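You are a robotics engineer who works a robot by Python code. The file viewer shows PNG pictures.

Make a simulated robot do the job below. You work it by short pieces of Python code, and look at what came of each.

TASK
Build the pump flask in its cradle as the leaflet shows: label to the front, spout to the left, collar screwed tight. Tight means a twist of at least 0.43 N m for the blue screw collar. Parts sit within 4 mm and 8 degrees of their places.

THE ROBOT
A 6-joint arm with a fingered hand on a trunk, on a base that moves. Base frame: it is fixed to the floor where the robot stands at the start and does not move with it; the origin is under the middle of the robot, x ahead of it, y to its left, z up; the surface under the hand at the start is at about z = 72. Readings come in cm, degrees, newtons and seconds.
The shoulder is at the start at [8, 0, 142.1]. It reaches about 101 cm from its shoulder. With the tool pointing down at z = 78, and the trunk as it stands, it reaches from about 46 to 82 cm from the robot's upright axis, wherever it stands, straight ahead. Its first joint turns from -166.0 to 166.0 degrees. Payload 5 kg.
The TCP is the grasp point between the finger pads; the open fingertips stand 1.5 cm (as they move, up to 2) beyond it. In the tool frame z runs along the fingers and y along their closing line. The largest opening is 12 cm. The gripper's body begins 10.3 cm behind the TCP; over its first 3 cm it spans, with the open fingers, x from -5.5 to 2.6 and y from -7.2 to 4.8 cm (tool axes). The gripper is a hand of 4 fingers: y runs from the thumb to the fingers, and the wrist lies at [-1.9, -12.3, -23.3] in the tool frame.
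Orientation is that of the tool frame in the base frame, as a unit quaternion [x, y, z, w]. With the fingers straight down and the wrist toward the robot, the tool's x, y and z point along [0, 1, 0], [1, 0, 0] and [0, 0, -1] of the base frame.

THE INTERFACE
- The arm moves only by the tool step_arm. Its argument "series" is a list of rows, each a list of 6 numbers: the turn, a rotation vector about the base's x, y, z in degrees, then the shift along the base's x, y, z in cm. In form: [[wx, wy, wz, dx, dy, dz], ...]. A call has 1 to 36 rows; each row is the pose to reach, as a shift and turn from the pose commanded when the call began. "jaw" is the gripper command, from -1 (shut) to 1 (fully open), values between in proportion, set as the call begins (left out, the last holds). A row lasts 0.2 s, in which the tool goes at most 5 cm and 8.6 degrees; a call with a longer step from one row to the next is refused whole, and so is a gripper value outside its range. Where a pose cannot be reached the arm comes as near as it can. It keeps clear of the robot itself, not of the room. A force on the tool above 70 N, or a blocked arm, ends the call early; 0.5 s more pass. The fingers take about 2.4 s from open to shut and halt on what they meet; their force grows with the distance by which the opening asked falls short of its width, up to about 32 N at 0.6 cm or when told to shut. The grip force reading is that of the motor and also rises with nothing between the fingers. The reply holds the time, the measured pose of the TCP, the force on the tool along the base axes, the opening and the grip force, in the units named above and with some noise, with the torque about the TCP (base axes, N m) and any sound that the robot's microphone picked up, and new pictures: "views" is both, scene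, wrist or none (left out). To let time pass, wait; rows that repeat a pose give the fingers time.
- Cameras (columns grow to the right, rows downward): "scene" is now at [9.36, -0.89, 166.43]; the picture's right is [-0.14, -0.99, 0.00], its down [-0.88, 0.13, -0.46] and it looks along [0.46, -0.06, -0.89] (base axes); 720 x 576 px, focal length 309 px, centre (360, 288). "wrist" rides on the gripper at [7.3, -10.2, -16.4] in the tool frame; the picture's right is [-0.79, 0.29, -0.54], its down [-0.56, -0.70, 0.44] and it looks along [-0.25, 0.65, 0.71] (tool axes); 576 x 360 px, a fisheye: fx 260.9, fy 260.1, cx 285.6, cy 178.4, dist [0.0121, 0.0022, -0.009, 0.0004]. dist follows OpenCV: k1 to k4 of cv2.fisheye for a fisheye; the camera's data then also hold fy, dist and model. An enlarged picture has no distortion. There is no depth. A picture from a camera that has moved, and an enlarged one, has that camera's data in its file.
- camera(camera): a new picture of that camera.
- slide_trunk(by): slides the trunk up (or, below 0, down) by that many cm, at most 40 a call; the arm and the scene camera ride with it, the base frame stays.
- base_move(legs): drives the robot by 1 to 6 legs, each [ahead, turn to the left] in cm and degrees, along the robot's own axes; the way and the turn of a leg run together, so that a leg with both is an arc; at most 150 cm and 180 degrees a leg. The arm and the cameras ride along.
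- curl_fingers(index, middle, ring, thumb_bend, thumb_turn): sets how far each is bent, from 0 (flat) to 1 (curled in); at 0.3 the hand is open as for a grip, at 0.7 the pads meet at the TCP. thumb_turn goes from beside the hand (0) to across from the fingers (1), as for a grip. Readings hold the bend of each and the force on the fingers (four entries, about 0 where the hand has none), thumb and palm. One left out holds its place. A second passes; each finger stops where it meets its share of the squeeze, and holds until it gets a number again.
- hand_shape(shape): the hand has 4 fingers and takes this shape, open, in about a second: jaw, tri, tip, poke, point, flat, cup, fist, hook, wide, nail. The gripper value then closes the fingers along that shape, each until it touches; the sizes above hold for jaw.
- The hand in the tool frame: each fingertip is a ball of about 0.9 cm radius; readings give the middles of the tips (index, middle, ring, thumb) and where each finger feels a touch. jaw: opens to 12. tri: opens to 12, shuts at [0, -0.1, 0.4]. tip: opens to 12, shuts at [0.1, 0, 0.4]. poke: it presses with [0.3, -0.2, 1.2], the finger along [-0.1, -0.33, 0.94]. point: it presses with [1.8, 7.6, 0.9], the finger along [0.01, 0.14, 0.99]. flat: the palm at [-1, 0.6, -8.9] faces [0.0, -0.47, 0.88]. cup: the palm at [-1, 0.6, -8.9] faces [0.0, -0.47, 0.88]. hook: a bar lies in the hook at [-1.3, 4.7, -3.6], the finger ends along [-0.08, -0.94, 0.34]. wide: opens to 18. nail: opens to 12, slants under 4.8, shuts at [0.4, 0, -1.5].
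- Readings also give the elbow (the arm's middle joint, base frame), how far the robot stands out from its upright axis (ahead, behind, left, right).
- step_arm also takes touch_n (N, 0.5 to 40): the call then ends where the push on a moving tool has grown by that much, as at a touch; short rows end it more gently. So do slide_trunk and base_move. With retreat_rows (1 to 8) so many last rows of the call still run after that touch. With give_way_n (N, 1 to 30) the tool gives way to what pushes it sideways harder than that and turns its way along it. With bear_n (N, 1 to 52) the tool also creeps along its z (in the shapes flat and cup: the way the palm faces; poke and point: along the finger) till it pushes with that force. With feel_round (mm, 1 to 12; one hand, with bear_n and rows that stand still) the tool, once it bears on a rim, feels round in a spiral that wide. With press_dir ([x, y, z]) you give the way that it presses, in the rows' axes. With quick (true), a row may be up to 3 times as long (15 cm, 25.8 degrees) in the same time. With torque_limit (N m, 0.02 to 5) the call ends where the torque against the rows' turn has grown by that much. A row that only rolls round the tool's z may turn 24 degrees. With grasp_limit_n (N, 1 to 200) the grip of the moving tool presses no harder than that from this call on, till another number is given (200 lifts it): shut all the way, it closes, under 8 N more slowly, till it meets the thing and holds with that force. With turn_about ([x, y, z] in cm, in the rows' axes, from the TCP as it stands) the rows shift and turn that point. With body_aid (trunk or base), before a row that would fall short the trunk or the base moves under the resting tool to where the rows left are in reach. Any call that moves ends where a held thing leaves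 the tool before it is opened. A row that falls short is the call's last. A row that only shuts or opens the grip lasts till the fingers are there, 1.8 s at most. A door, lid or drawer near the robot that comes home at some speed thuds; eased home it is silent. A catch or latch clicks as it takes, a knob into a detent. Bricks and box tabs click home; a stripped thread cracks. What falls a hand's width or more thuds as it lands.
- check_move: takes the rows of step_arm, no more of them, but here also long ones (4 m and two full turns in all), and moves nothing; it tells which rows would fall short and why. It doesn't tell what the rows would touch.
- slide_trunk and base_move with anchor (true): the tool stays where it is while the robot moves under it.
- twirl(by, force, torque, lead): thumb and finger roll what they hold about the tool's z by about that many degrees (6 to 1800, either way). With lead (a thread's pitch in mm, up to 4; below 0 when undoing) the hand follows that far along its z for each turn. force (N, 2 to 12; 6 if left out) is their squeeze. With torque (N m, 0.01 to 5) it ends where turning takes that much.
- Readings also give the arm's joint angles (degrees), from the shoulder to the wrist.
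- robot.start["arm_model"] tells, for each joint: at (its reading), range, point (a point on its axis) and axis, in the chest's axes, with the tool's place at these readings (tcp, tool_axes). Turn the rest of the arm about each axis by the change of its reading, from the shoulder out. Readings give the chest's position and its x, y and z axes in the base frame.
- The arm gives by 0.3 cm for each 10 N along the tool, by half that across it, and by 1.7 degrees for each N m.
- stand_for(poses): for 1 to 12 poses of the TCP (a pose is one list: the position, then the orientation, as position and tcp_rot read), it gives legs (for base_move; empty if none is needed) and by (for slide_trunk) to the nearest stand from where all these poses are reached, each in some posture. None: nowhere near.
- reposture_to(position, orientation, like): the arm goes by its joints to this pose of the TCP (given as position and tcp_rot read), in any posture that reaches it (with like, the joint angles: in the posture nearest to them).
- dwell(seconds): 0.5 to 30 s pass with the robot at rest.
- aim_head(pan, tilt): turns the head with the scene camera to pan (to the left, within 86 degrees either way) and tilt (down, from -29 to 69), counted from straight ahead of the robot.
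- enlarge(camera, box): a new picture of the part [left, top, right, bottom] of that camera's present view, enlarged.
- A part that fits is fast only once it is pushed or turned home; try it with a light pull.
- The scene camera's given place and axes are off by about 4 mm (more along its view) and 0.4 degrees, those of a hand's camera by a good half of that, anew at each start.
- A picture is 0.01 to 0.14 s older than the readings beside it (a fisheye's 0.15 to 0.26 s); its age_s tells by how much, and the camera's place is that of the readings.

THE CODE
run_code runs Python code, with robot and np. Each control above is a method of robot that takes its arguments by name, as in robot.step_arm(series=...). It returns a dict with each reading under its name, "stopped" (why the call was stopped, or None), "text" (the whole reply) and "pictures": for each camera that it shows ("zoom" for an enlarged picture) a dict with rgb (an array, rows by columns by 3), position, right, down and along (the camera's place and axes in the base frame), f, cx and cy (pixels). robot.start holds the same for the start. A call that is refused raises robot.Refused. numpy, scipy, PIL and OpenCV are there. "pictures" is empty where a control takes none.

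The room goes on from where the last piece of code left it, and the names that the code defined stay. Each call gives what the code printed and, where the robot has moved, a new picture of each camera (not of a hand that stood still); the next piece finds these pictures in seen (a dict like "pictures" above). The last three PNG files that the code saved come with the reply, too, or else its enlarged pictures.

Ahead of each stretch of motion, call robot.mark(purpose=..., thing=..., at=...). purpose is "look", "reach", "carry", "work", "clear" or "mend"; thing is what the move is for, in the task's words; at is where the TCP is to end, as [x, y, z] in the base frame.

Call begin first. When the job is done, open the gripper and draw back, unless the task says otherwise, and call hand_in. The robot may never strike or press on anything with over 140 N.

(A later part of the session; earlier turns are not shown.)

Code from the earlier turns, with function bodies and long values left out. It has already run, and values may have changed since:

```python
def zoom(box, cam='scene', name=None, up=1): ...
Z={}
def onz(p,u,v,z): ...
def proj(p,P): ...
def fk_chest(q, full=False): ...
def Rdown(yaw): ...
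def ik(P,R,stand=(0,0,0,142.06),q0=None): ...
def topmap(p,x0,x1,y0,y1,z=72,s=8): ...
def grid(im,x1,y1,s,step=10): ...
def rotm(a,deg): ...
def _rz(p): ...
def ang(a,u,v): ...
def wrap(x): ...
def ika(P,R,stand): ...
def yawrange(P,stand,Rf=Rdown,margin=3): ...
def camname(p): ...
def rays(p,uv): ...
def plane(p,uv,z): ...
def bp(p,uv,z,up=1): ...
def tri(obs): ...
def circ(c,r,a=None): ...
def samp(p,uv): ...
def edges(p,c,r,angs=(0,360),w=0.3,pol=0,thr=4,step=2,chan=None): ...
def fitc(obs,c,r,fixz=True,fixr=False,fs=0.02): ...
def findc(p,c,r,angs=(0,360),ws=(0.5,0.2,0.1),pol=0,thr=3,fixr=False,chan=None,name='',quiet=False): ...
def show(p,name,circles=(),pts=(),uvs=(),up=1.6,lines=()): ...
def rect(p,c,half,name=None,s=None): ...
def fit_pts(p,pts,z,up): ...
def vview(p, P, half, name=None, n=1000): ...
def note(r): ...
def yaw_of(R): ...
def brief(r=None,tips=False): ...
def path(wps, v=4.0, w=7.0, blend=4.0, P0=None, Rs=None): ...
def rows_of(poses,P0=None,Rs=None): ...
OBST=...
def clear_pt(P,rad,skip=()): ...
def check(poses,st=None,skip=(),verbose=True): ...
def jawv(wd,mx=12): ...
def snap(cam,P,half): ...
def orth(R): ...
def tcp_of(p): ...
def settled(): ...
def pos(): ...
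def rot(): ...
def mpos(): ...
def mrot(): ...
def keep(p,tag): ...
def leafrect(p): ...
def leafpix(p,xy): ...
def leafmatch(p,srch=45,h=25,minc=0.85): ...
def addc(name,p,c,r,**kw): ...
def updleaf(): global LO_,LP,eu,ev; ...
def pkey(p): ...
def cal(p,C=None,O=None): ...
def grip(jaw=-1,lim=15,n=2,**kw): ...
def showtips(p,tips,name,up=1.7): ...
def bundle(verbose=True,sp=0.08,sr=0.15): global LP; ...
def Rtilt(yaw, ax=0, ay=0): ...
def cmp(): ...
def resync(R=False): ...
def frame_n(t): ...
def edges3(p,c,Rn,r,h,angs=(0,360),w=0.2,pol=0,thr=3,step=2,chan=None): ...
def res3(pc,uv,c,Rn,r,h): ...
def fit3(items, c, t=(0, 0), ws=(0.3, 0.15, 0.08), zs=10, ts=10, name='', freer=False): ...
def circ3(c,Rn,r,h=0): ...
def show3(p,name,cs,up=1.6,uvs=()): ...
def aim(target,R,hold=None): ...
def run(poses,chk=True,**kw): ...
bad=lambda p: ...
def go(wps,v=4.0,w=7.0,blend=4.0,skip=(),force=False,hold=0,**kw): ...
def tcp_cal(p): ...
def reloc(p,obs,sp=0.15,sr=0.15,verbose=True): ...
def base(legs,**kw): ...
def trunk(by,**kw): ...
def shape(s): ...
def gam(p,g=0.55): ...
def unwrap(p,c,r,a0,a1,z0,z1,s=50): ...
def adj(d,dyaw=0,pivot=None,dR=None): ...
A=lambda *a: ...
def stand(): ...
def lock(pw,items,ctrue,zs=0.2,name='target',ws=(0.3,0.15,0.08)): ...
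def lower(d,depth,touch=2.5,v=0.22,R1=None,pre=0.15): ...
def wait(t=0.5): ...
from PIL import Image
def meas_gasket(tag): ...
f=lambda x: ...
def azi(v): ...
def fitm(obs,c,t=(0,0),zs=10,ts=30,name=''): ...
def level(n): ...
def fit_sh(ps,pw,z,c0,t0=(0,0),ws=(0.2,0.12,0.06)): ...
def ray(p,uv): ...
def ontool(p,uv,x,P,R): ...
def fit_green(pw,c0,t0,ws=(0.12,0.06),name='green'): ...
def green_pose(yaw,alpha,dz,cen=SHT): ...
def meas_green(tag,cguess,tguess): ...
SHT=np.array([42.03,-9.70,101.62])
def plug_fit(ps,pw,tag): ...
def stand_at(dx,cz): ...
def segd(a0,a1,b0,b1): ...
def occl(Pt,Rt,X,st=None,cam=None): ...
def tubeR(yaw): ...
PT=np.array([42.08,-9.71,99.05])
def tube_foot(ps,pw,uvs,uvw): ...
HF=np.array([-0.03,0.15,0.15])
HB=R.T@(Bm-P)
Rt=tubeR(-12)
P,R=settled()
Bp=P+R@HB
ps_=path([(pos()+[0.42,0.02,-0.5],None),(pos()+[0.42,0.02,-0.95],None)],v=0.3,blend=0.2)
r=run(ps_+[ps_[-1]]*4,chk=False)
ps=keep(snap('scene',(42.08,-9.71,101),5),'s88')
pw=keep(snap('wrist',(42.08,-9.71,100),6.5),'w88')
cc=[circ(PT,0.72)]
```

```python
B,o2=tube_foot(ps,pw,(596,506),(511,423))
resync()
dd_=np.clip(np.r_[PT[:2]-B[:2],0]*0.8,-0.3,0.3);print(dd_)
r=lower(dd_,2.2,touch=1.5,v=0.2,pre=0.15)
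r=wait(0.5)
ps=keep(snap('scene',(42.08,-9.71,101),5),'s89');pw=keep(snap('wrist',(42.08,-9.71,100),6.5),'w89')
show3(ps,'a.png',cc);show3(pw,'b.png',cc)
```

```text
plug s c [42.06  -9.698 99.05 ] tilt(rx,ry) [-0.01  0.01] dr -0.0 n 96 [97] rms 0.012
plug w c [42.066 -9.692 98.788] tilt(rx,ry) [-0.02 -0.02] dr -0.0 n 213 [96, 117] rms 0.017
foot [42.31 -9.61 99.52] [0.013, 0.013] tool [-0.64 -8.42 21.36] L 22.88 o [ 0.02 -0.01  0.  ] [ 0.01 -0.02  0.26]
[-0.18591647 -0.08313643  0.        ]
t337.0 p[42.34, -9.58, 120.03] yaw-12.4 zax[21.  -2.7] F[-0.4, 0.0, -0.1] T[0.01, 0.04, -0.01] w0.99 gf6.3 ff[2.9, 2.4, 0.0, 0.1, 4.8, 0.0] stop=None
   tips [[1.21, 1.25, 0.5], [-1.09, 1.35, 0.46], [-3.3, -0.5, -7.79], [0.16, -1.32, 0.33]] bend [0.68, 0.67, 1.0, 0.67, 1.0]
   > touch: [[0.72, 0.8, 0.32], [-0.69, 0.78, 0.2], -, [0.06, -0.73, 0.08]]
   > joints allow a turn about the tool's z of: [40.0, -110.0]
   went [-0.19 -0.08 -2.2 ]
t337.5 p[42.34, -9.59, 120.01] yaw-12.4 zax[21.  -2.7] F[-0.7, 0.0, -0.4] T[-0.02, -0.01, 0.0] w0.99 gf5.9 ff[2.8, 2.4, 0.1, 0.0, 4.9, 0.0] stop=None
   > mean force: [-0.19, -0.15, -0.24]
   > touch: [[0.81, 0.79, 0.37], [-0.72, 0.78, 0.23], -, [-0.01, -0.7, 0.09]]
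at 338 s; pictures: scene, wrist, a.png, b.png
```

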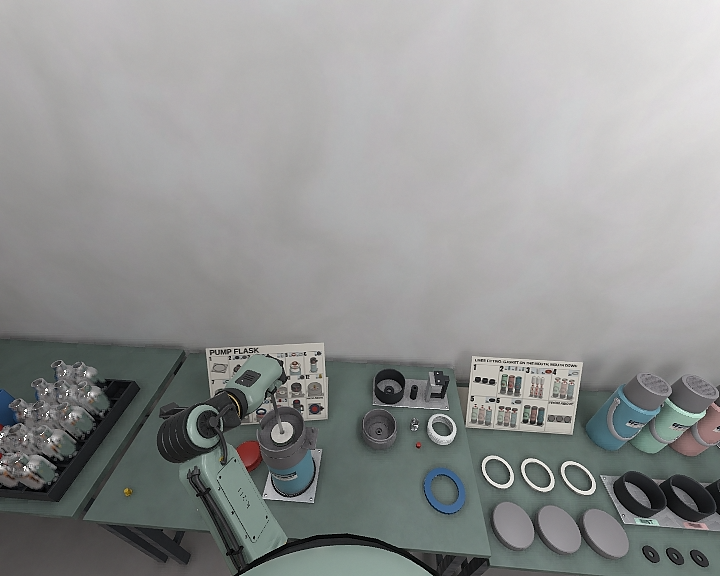

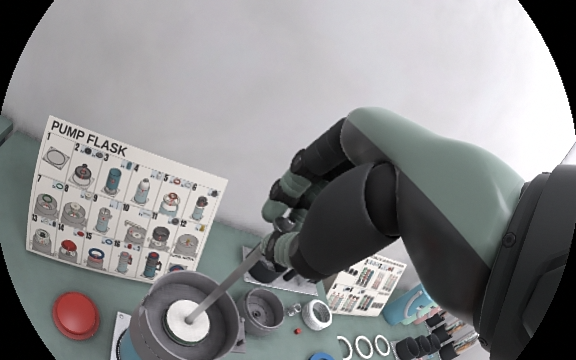

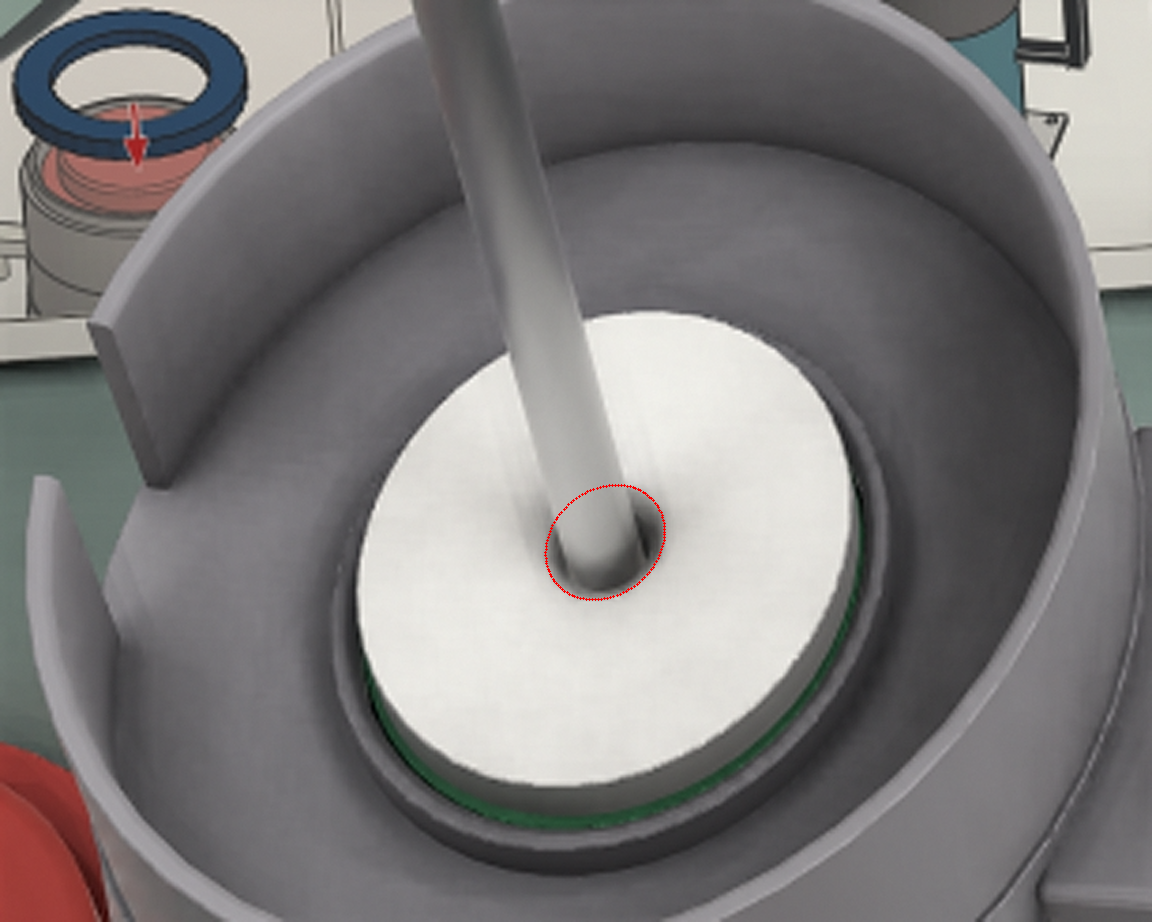

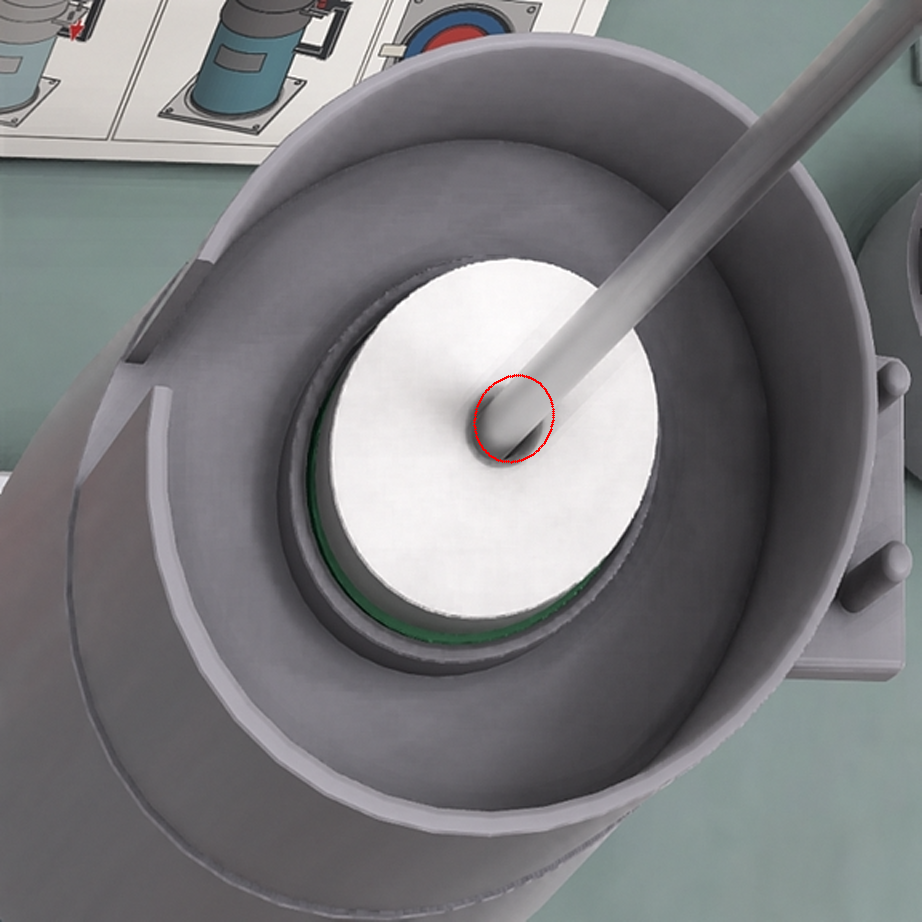

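```python
resync();P,R=settled();Fl=P+R@HF;print(Fl)
T=np.array([42.08,-9.71,101.5])-R@HF
ps_=path([(np.r_[T[:2],P[2]-5],None),(T,None)],v=0.55,blend=1);print(len(ps_),check(ps_,skip=('stack','bracket')))
r=run(ps_,touch_n=3);brief(r,True)
r=wait(0.5)
ps=keep(snap('scene',(42.08,-9.71,101),6),'s90');pw=keep(snap('wrist',(42.08,-9.71,100),6.5),'w90')
show3(ps,'a.png',cc);show3(pw,'b.png',cc)
```

```text
[ 42.28601218  -9.78756465 119.75011864]
n 36 joint margin (np.float64(12.8), 34, [-35.0, -3.0, 0.0, 105.0, -51.0, -74.0, 65.0]) arm clear (np.float64(33.9), 35, 'palm', 'spout') open-finger clear (np.float64(24.7), 35, 'leaflet')
36 True
t345.5 p[42.21, -9.62, 101.8] yaw-12.4 zax[21.  -2.7] F[-0.5, -0.2, -0.7] T[-0.02, 0.02, 0.01] w1.16 gf5.3 ff[2.0, 2.5, 0.0, 0.0, 4.1, 0.0] stop=None
   tips [[1.21, 1.25, 0.5], [-1.09, 1.35, 0.46], [-3.3, -0.5, -7.79], [0.0, -1.38, 0.34]] bend [0.68, 0.67, 1.0, 0.66, 1.0]
   > touch: [[0.67, 0.78, 0.19], [-0.67, 0.74, 0.26], -, [-0.05, -0.68, 0.1]]
   > joints allow a turn about the tool's z of: [70.0, -160.0]
t346.0 p[42.2, -9.61, 101.79] yaw-12.4 zax[21.  -2.7] F[-0.5, 0.6, 0.0] T[0.0, 0.01, -0.03] w1.16 gf5.8 ff[2.0, 2.5, 0.0, 0.0, 4.3, 0.0] stop=None
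   > mean force: [0.24, 0.02, -0.13]
   > touch: [[0.71, 0.78, 0.12], [-0.62, 0.82, 0.25], -, [-0.08, -0.68, 0.19]]
at 346 s; pictures: scene, wrist, a.png, b.png
```

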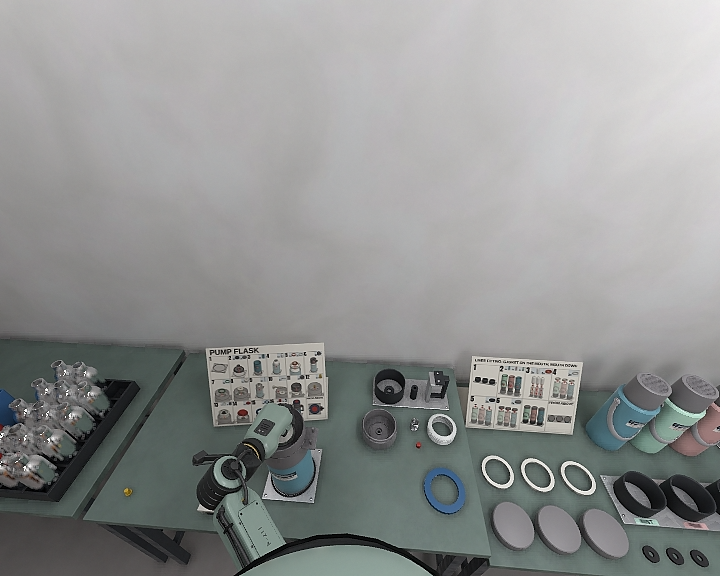

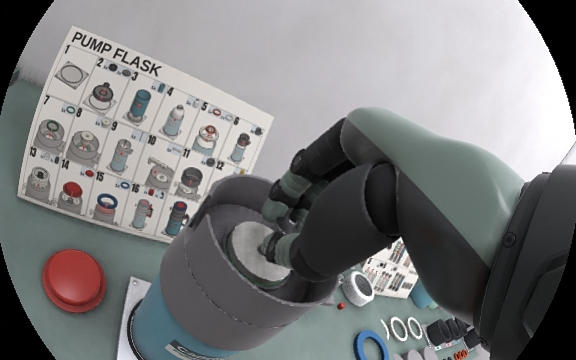

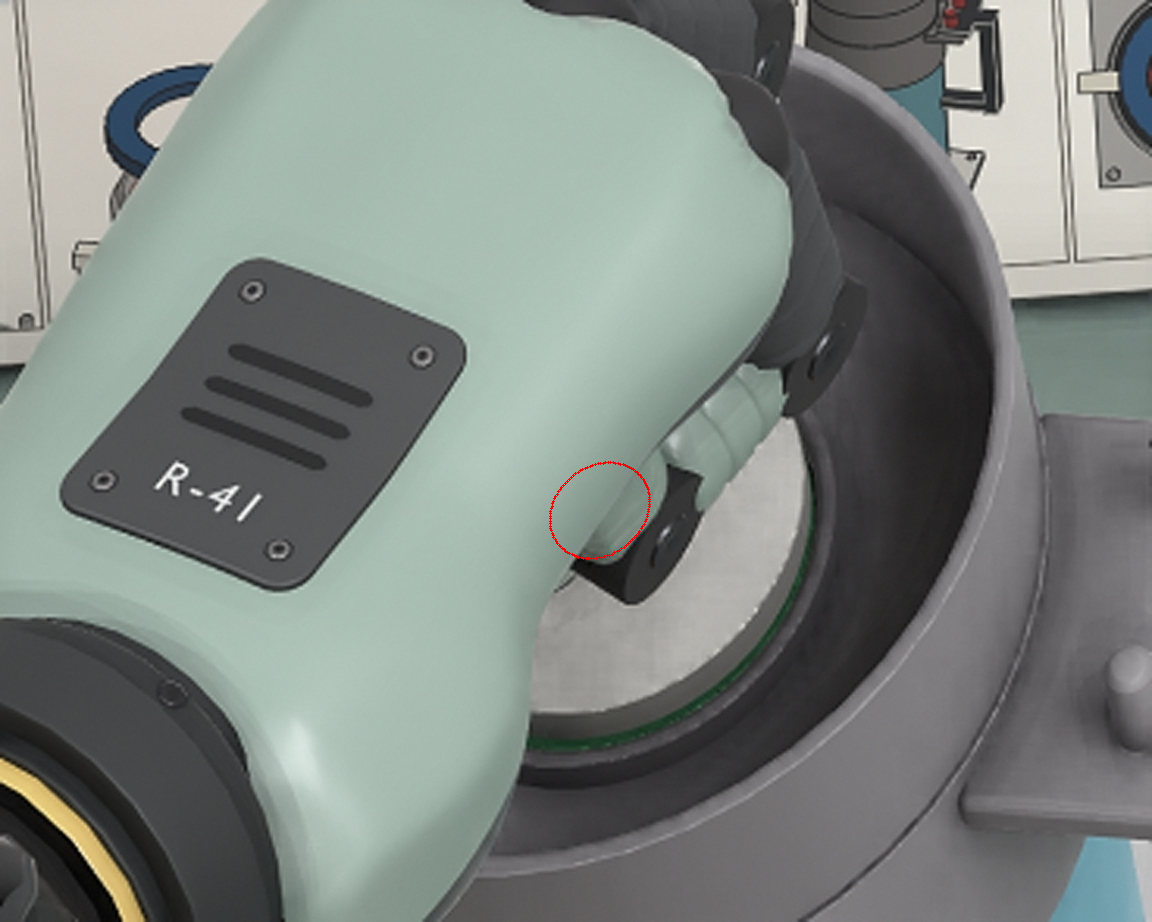

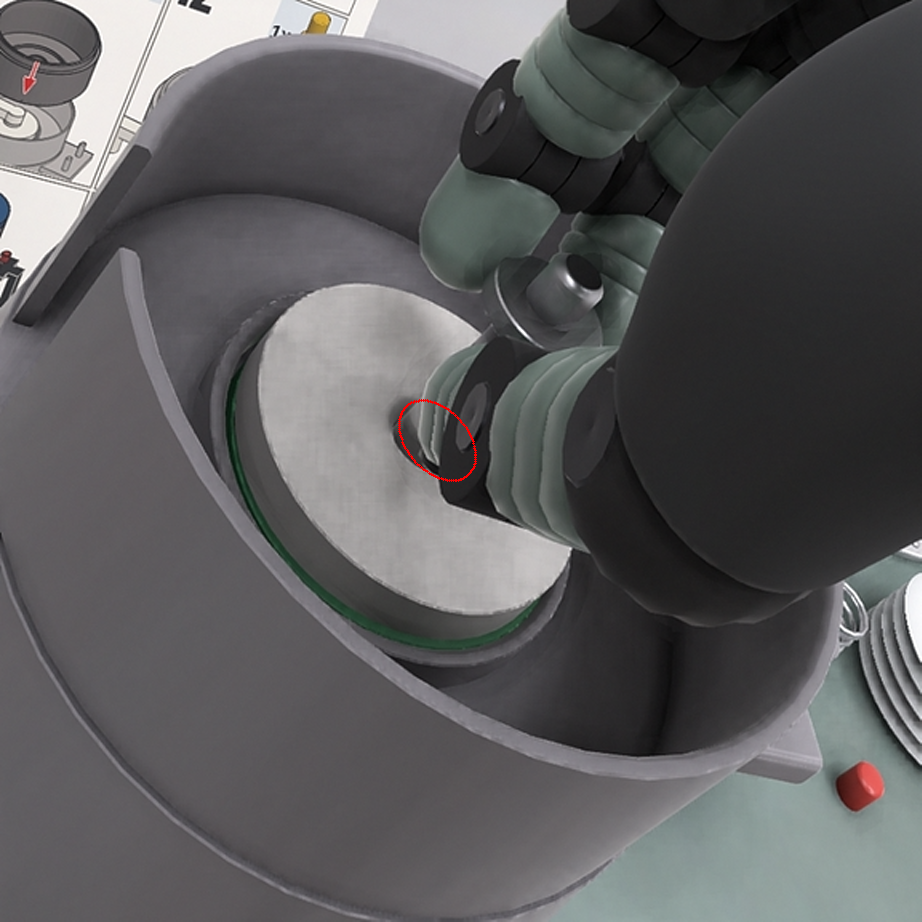

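```python
robot.mark(purpose='clear',thing='riser tube',at=[42.1,-9.7,102])
r=run([(pos(),rot())]*3,jaw=jawv(2.9),grasp_limit_n=200,chk=False);brief(r,True)
pw=keep(snap('wrist',(42.08,-9.71,100),4.5),'w91')
show3(pw,'a.png',[circ(PT+[0,0,0.35],1.05),circ(PT,3.0)])
show(Z['spoutS3'],'b.png')
pl=keep(snap('wrist',(65.5,-0.6,82),6),'L10');show(pl,'c.png')
```

```text
t347.8 p[42.2, -9.61, 101.8] yaw-12.4 zax[21.  -2.7] F[0.0, 0.2, -1.1] T[-0.02, 0.05, -0.03] w3.02 gf0.0 ff[0.0, 0.0, 0.0, 0.1, 0.0, 0.1] stop=None
   tips [[1.12, 2.28, 0.46], [-1.1, 2.3, 0.5], [-3.31, -0.78, -6.68], [0.04, -2.48, 0.35]] bend [0.6, 0.6, 0.95, 0.59, 1.0]
   > mean force: [0.12, -0.03, -0.06]
   > joints allow a turn about the tool's z of: [70.0, -160.0]
at 348 s; pictures: scene, wrist, a.png, b.png, c.png
```

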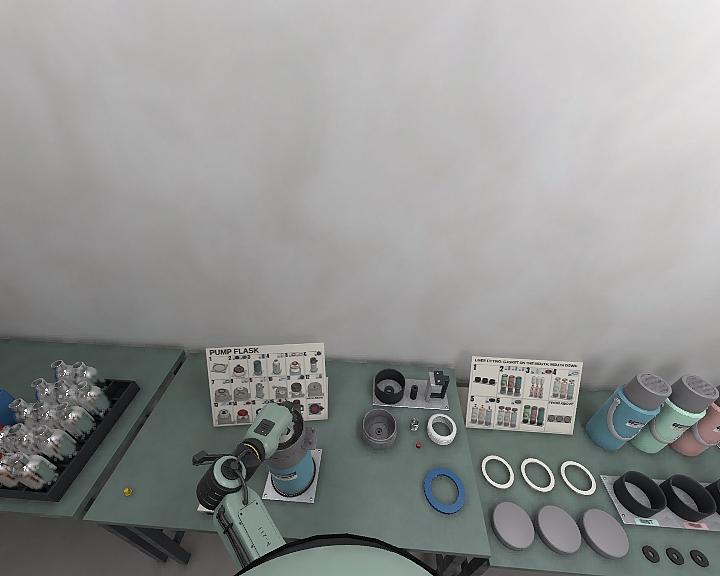

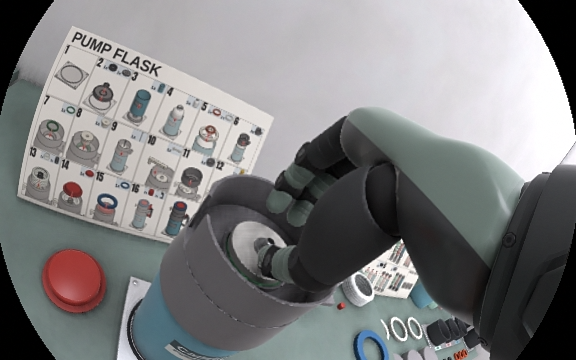

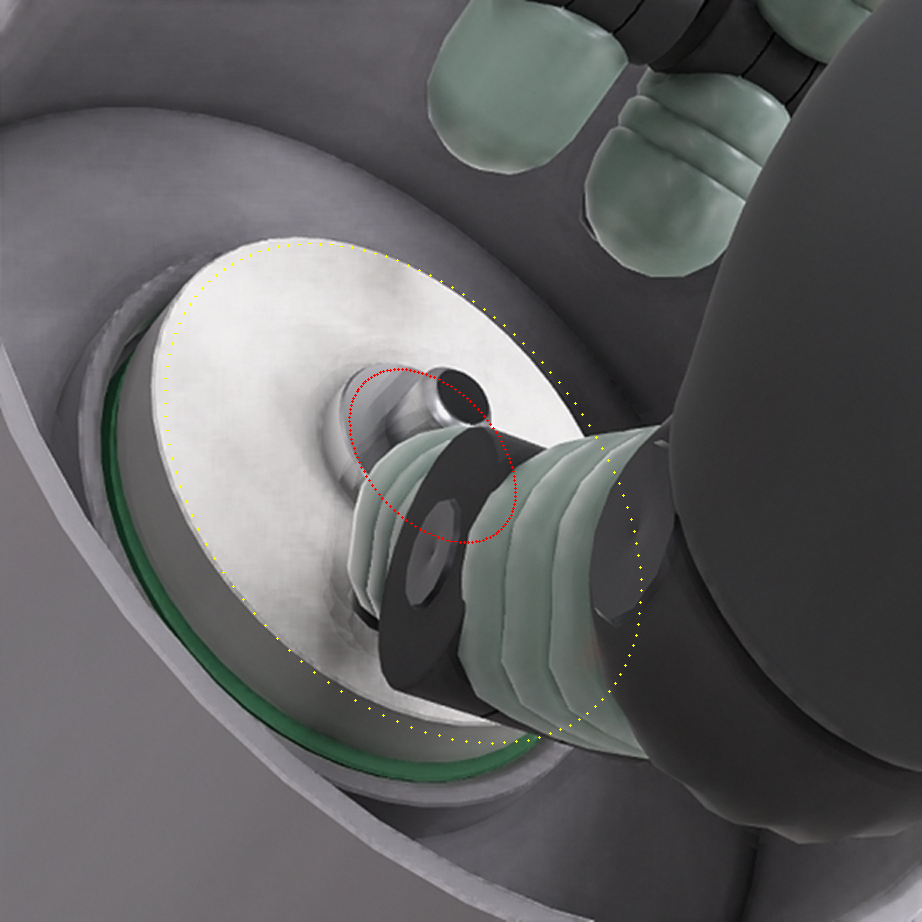

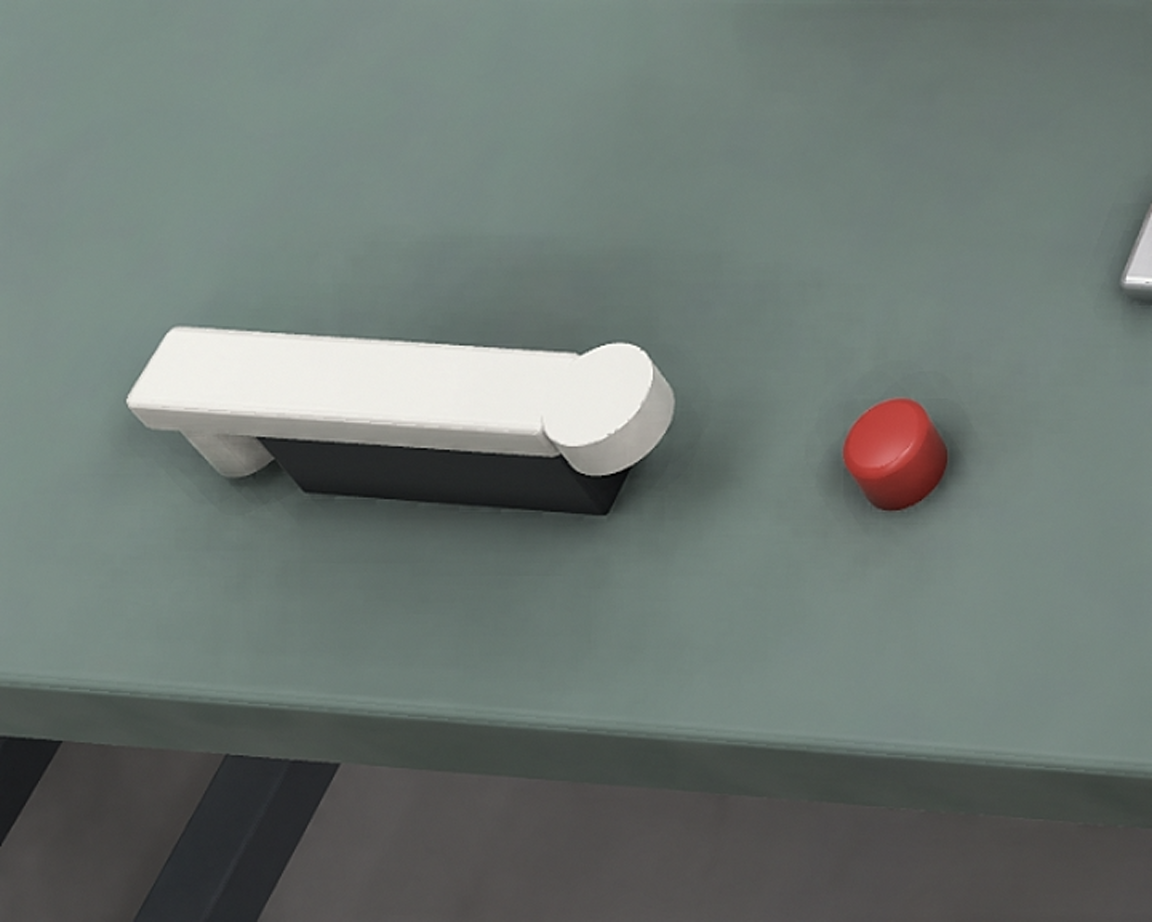

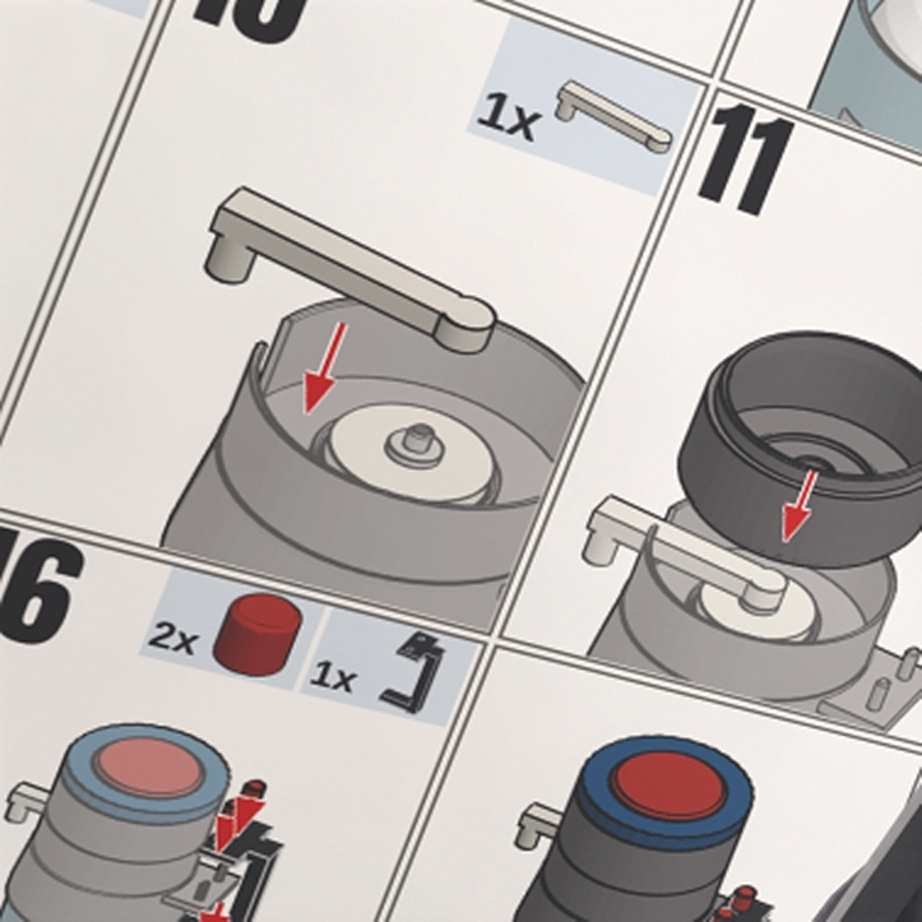

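```python
for k in ['spoutS','spoutS2','spoutS3']: print(k,Z[k]['position'].round(1))
show(Z['spoutS'],'a.png');show(Z['spoutS2'],'b.png')
```

```text
spoutS [  2.5  -1.2 169.7]
spoutS2 [  2.9 -36.  169.7]
spoutS3 [  2.9 -36.  143.7]
at 348 s; pictures: a.png, b.png
```

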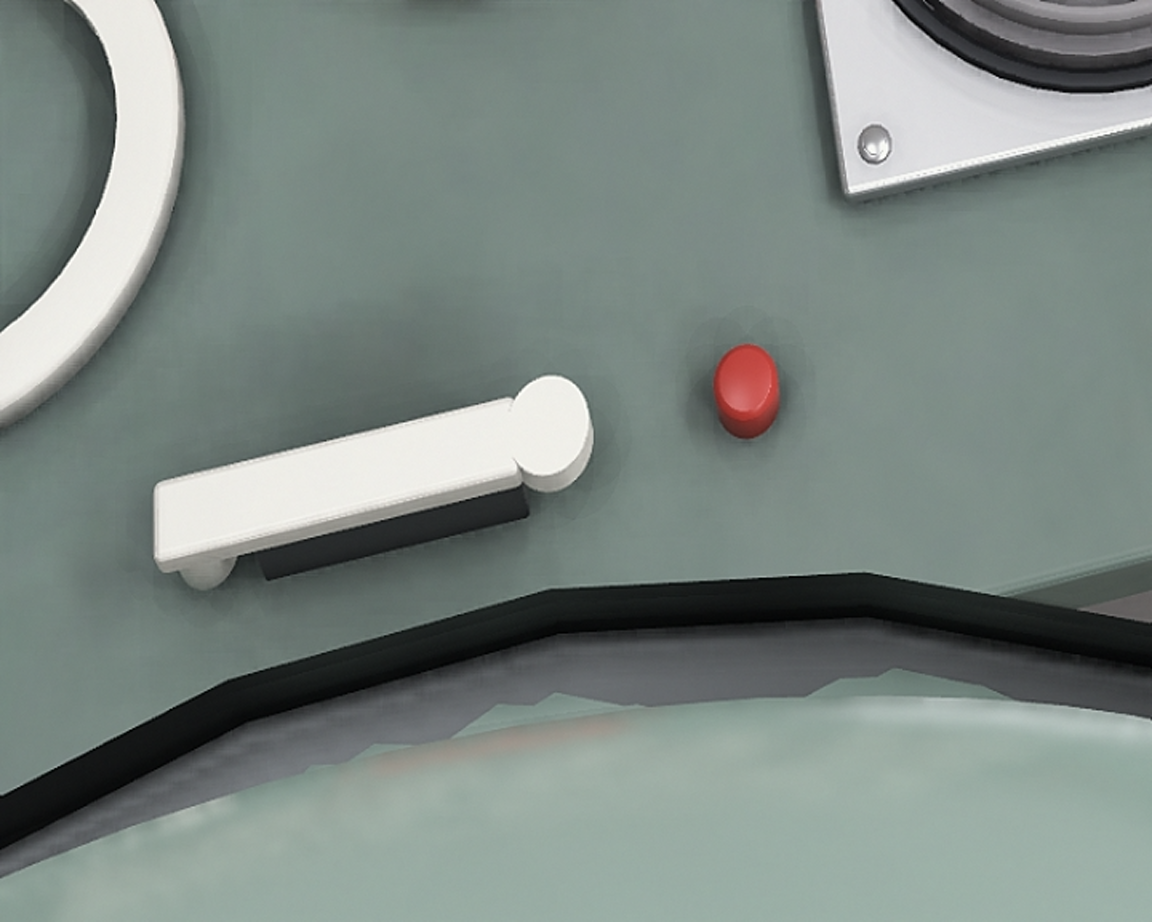

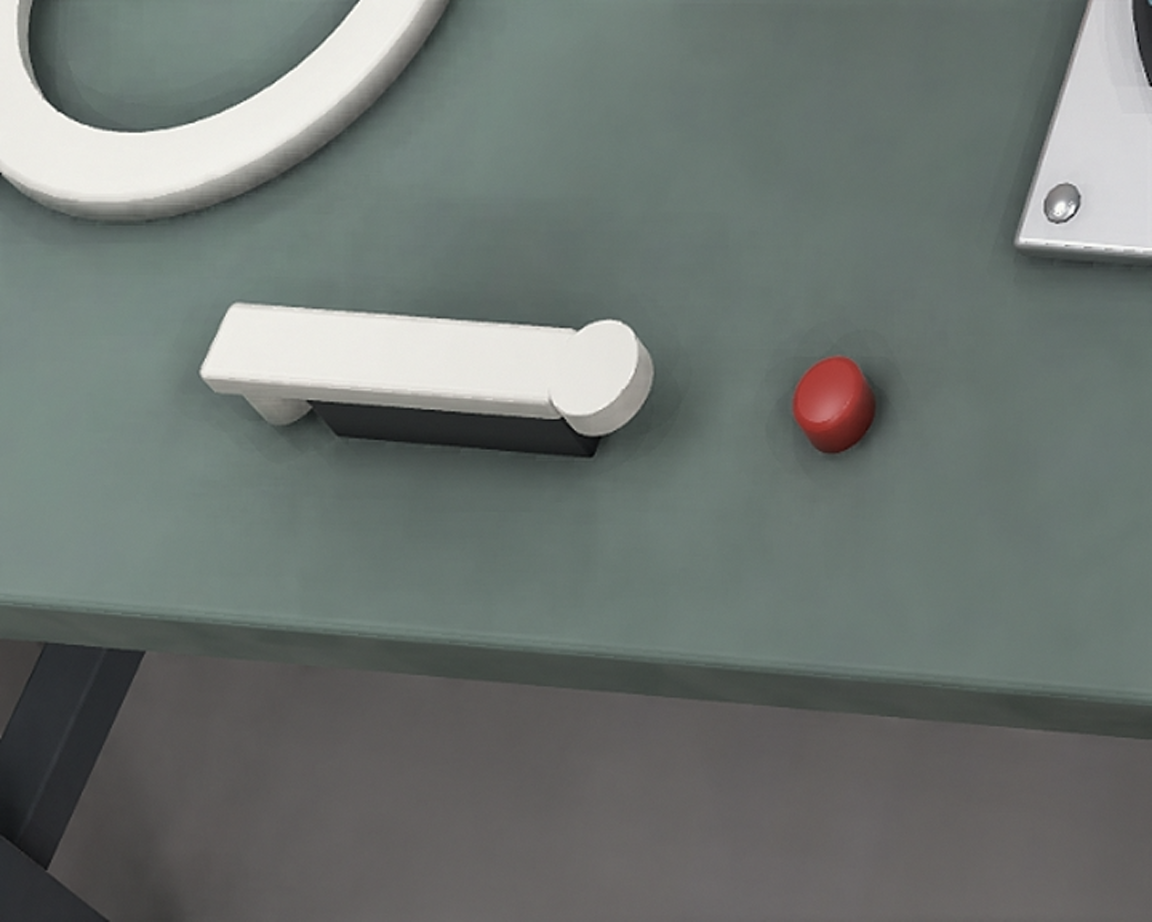

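```python
S1,S2,S3=Z['spoutS'],Z['spoutS2'],Z['spoutS3']
def t3(a,b,c_):
    X,res=tri([(S1,A(*a)),(S2,A(*b)),(S3,A(*c_))]);return X.round(2),res
print('socket top',t3((550,426),(595,368),(598,396)))
print('far end corner',t3((156,483),(236,304),(176,328)))
print('near end corner',t3((156,558),(201,373),(128,402)))
print('block near-right bottom',t3((529,516),(594,457),(607,514)))
print('block near-left bottom',t3((267,580),(337,436),(305,491)))
print('cap top',t3((746,380),(828,391),(887,435)))
SK=t3((550,426),(595,368),(598,396))[0];e1=t3((156,483),(236,304),(176,328))[0];e2=t3((156,558),(201,373),(128,402))[0]
print('dir',azi((e1+e2)/2-SK),np.linalg.norm(((e1+e2)/2-SK)[:2]),'width',np.linalg.norm(e1-e2))
def zdrop(p,X,uv):
    o,dd=ray(p,A(*uv));hd=np.linalg.norm(X[:2]-o[:2]);return o[2]+dd[2]*hd/np.linalg.norm(dd[:2])
print('bar bottom',zdrop(S3,e2,(148,428)))
c,r_,uv=findc(S3,SK,0.97,ws=(0.15,0.08),angs=(-60,40),fixr=False,name='socket')
show3(S3,'a.png',[circ(SK,0.97),circ(SK-[0,0,1.3],0.97),[e1,e2]])
```

```text
socket top (array([28.55,  5.59, 75.77]), [0.033, 0.009, 0.028])
far end corner (array([28.79, 14.94, 75.38]), [0.03, 0.039, 0.046])
near end corner (array([27.3 , 14.83, 75.47]), [0.029, 0.014, 0.038])
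block near-right bottom (array([27.87,  6.42, 71.89]), [0.036, 0.028, 0.049])
block near-left bottom (array([27.46, 12.75, 71.9 ]), [0.031, 0.024, 0.052])
cap top (array([29.55,  0.91, 73.32]), [0.041, 0.009, 0.049])
dir 93.10983858777442 9.308708288479128 width 1.4967631743198373
bar bottom 74.48824443236977
socket c [28.613  5.629 75.77 ] r 0.997 n 50 / 50 rms 0.005
at 348 s; pictures: a.png
```

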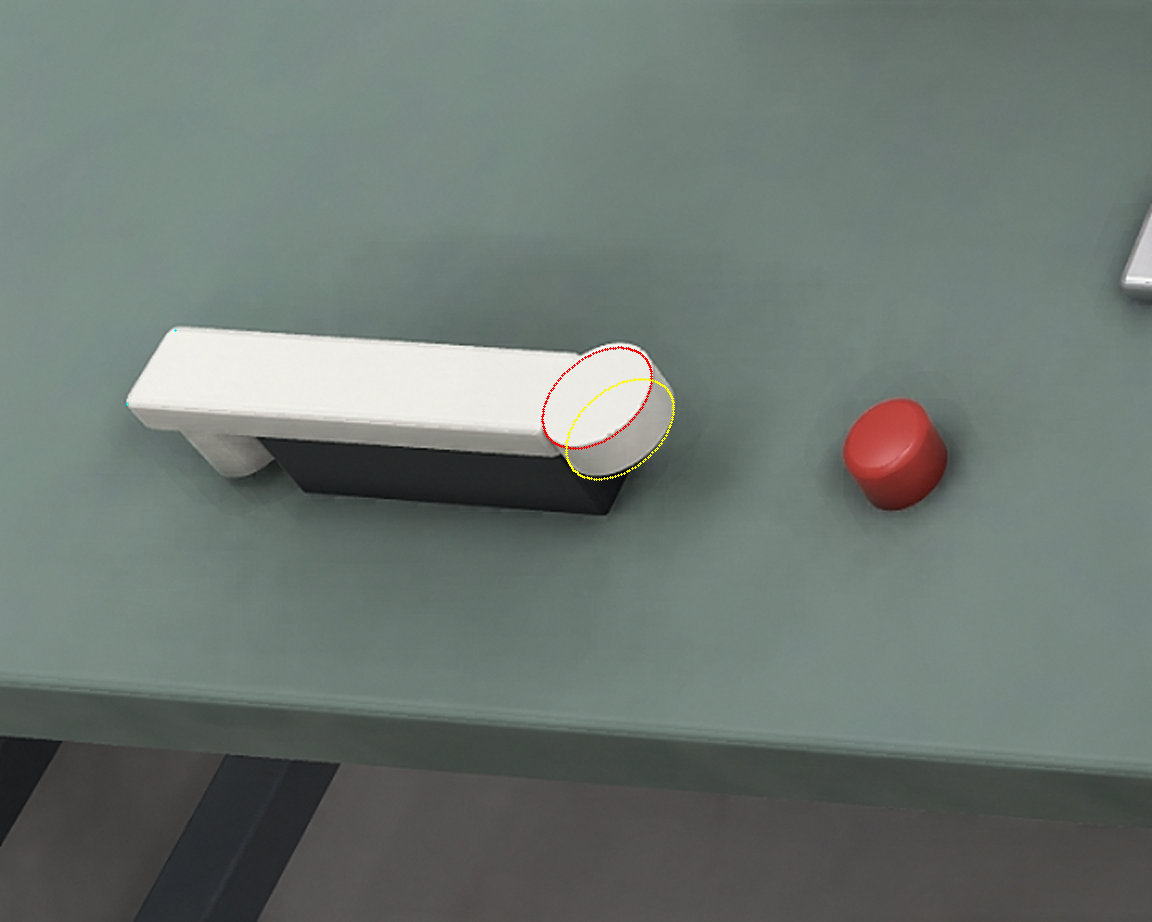

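```python
SK=np.array([28.58,5.60,75.78]);ub=np.array([np.cos(np.radians(93.4)),np.sin(np.radians(93.4)),0])
Rk=Rtilt(3.4,3);Gk=SK+2.4*ub;Tk=np.r_[Gk[:2],75.3]-Rk@np.array([0,0,0.41])
robot.mark(purpose='reach',thing='spout',at=list(Tk.round(1)))
resync();OBST['spout']=('cyl',28.2,10,3,75.8)
ps_=path([(pos()+[0,0,4.2],None),((30,5,104),Rtilt(0,8)),(Tk+[0,0,4.0],Rk)],blend=3);print(check(ps_[4:]))
print(occl(np.array([41.9,-7.3,101.5]),Rk,(42.08,-9.71,100)))
r=run(ps_+[ps_[-1]]*3,jaw=jawv(3.6));brief(r,True)
ps=keep(snap('scene',(42.1,-9.7,99.5),7.5),'s92');pw=keep(snap('wrist',SK+4.3*ub,7),'w92')
cS,RS,E=fit3([(ps,6.1,0,((-180,80),(110,180)),0)],SHT,zs=0.003,ws=(0.15,0.1,0.06),name='shoulder')
cq,Rq,E=fit3([(ps,3.0,0,(0,360),-1)],PT,zs=0.003,ws=(0.15,0.1,0.06),name='plug')
cn,_,_=findc(ps,PT+[0,0,1.25],0.35,ws=(0.15,0.06),pol=1,name='nipple')
show3(ps,'a.png',[circ3(cq,Rq,3.0),circ(cn,0.35),circ(PT+[0,0,0.35],1.05)])
show3(pw,'b.png',[circ(SK,0.98),[e1,e2]])
```

```text
n 10 joint margin (np.float64(18.9), 0, [-47.0, 3.0, 0.0, 109.0, -44.0, -88.0, 59.0]) arm clear (np.float64(9.6), 5, 'palm', 'stack') open-finger clear (np.float64(3.5), 0, 'stack')
True
([np.float64(16.4), np.float64(7.0), np.float64(5.1)], np.float64(18.6))
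t351.8 p[28.59, 7.94, 79.57] yaw3.0 zax[3.1 0.5] F[-0.4, 0.4, 0.2] T[-0.01, -0.01, 0.02] w3.38 gf0.0 ff[0.0, 0.0, 0.1, 0.0, 0.0, 0.0] stop=None
   tips [[1.04, 2.71, 0.53], [-1.1, 2.7, 0.46], [-3.31, -0.78, -6.68], [-0.13, -2.86, 0.42]] bend [0.58, 0.58, 0.95, 0.59, 1.0]
   > mean force: [0.13, -0.01, -0.43]
   > joints allow a turn about the tool's z of: [40.0, -130.0]
shoulder c [ 42.033  -9.677 101.62 ] tilt(rx,ry) [-0.07  0.42] dr -0.0 n 165 [165] rms 0.011
plug c [42.134 -9.714 99.05 ] tilt(rx,ry) [-0.52  0.84] dr -0.001 n 180 [180] rms 0.012
nipple c [ 42.116  -9.705 100.3  ] r 0.336 n 171 / 180 rms 0.013
at 352 s; pictures: scene, wrist, a.png, b.png
```

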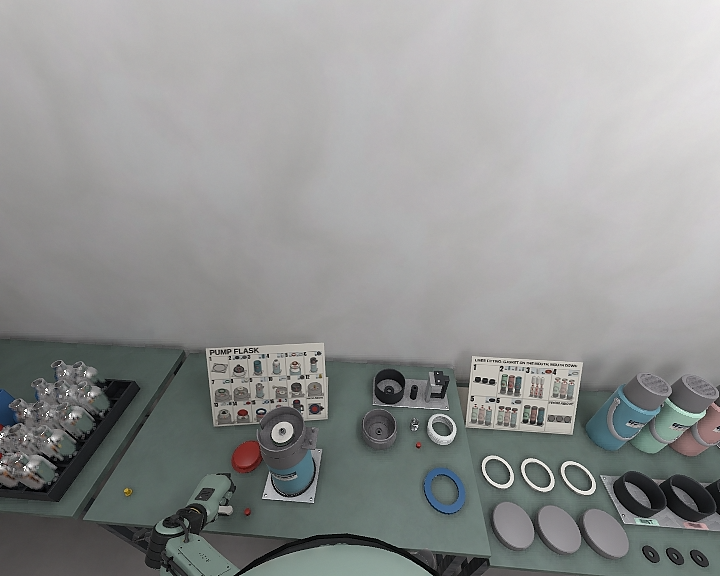

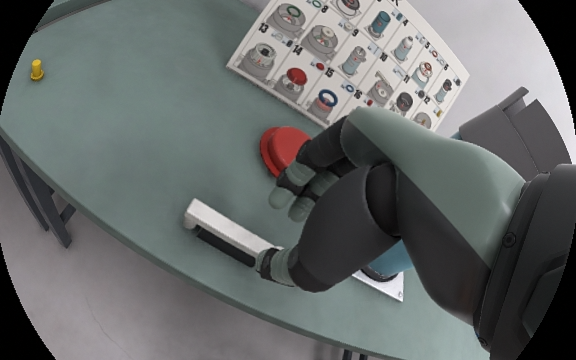

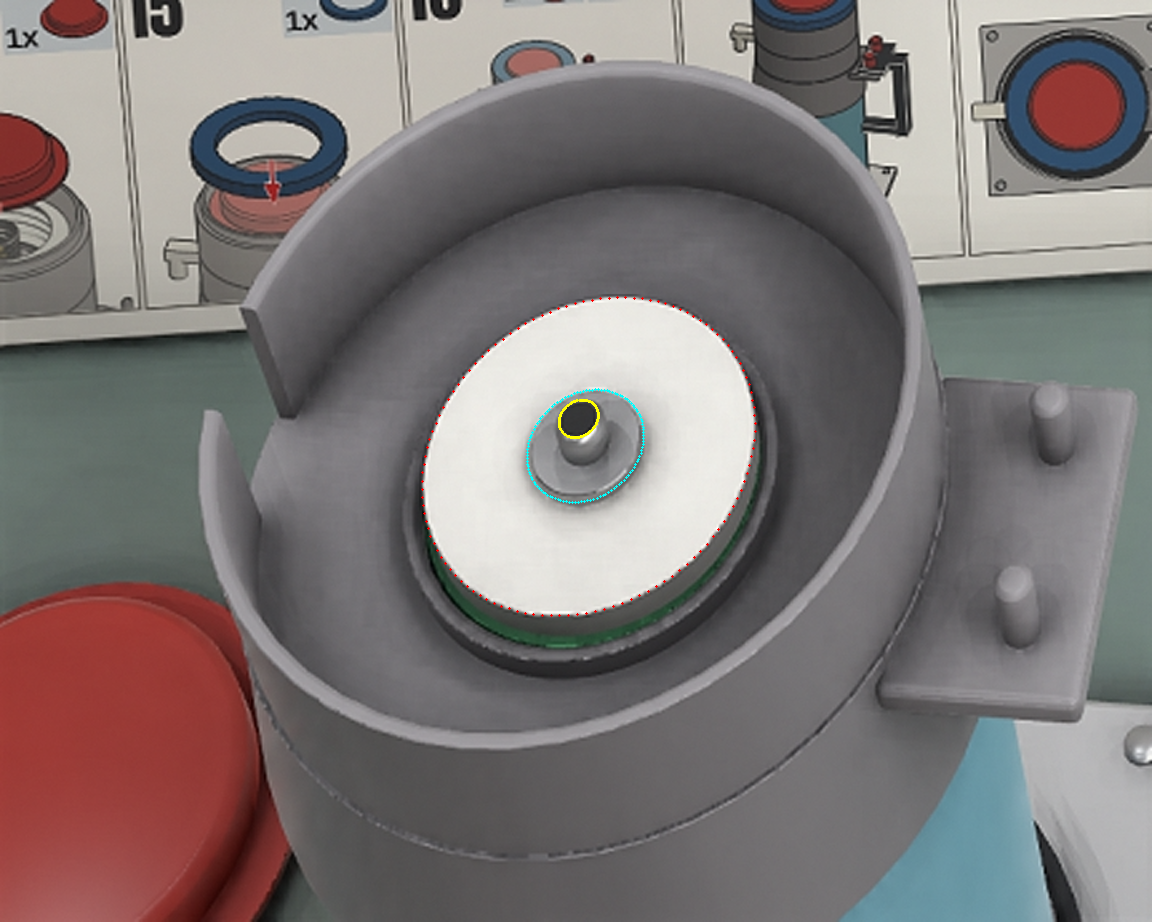

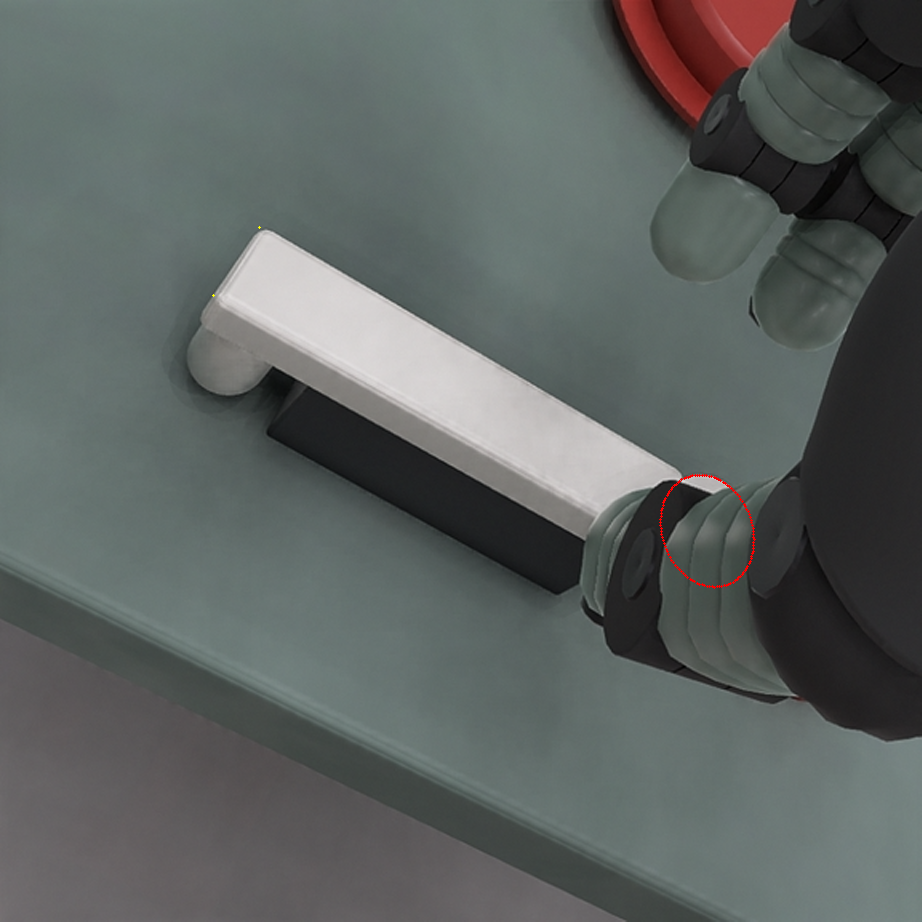

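```python
NIP=cn.copy();resync()
r=go([(Tk+[-0.03,-0.05,0],Rk)],v=0.9,hold=2,skip=('spout',))
pw=keep(snap('wrist',SK+4.3*ub,7),'w93');P,R=settled();print(P)
show3(pw,'a.png',[circ(SK,0.98),[e1,e2]])
r=grip(-1,8,n=2)
robot.mark(purpose='carry',thing='spout',at=[41.95,-7.3,100.6])
resync()
ps_=path([(pos()+[0,0,3.0],None)],v=0.8)
r=run(ps_+[ps_[-1]]*3,chk=False);brief(r,True)
P,R=settled()
pw=keep(snap('wrist',SK+4.3*ub+[0,0,3],7),'w94');ps=keep(snap('scene',SK+4.3*ub+[0,0,3],7),'s94')
show3(pw,'b.png',[circ(SK+[0,0,3],0.98),[e1+[0,0,3],e2+[0,0,3]]]);show3(ps,'c.png',[circ(SK+[0,0,3],0.98),[e1+[0,0,3],e2+[0,0,3]]])
```

```text
n 7 joint margin (np.float64(29.0), 0, [-53.0, 14.0, 0.0, 56.0, -43.0, -59.0, 85.0]) arm clear (np.float64(10.1), 6, 'palm', 'table') open-finger clear (np.float64(7.8), 0, 'stack')
t353.7 p[28.57, 8.2, 75.81] yaw3.0 zax[3.1 0.5] F[0.1, -0.3, -0.5] T[0.0, -0.02, 0.0] w3.38 gf0.1 ff[0.0, 0.0, 0.1, 0.0, 0.1, 0.0] stop=None
   > mean force: [0.01, -0.28, -0.29]
   > joints allow a turn about the tool's z of: [20.0, -40.0]
[28.42073452  7.86231303 75.92218699]
t355.2 p[28.56, 8.2, 75.8] yaw3.0 zax[3.1 0.5] F[0.1, -0.2, 0.8] T[0.02, 0.01, 0.02] w1.15 gf7.6 ff[3.8, 3.4, 0.0, 0.0, 7.3, 0.1] stop=None
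   tips [[1.11, 1.62, 0.43], [-1.23, 1.54, 0.56], [-3.28, -0.81, -7.01], [-0.06, -1.46, 0.41]] bend [0.65, 0.65, 0.98, 0.67, 1.0]
   > mean force: [0.15, -0.09, 0.23]
   > touch: [[1.04, 0.99, 0.53], [-1.17, 0.96, 0.39], -, [0.03, -0.72, 0.37]]
   > joints allow a turn about the tool's z of: [20.0, -40.0]
t357.2 p[28.42, 8.29, 78.77] yaw3.0 zax[3.1 0.5] F[0.0, -0.5, -0.7] T[0.02, 0.01, 0.01] w1.17 gf8.0 ff[3.7, 3.5, 0.0, 0.0, 7.4, 0.0] stop=None
   tips [[1.11, 1.62, 0.43], [-1.1, 1.59, 0.41], [-3.23, -0.68, -7.71], [0.01, -1.53, 0.36]] bend [0.65, 0.65, 1.0, 0.67, 1.0]
   > mean force: [-0.18, -0.16, -0.06]
   > touch: [[1.08, 0.86, 0.49], [-1.09, 0.87, 0.35], -, [0.01, -0.74, 0.36]]
   > joints allow a turn about the tool's z of: [30.0, -130.0]
at 357 s; pictures: scene, wrist, a.png, b.png, c.png
```

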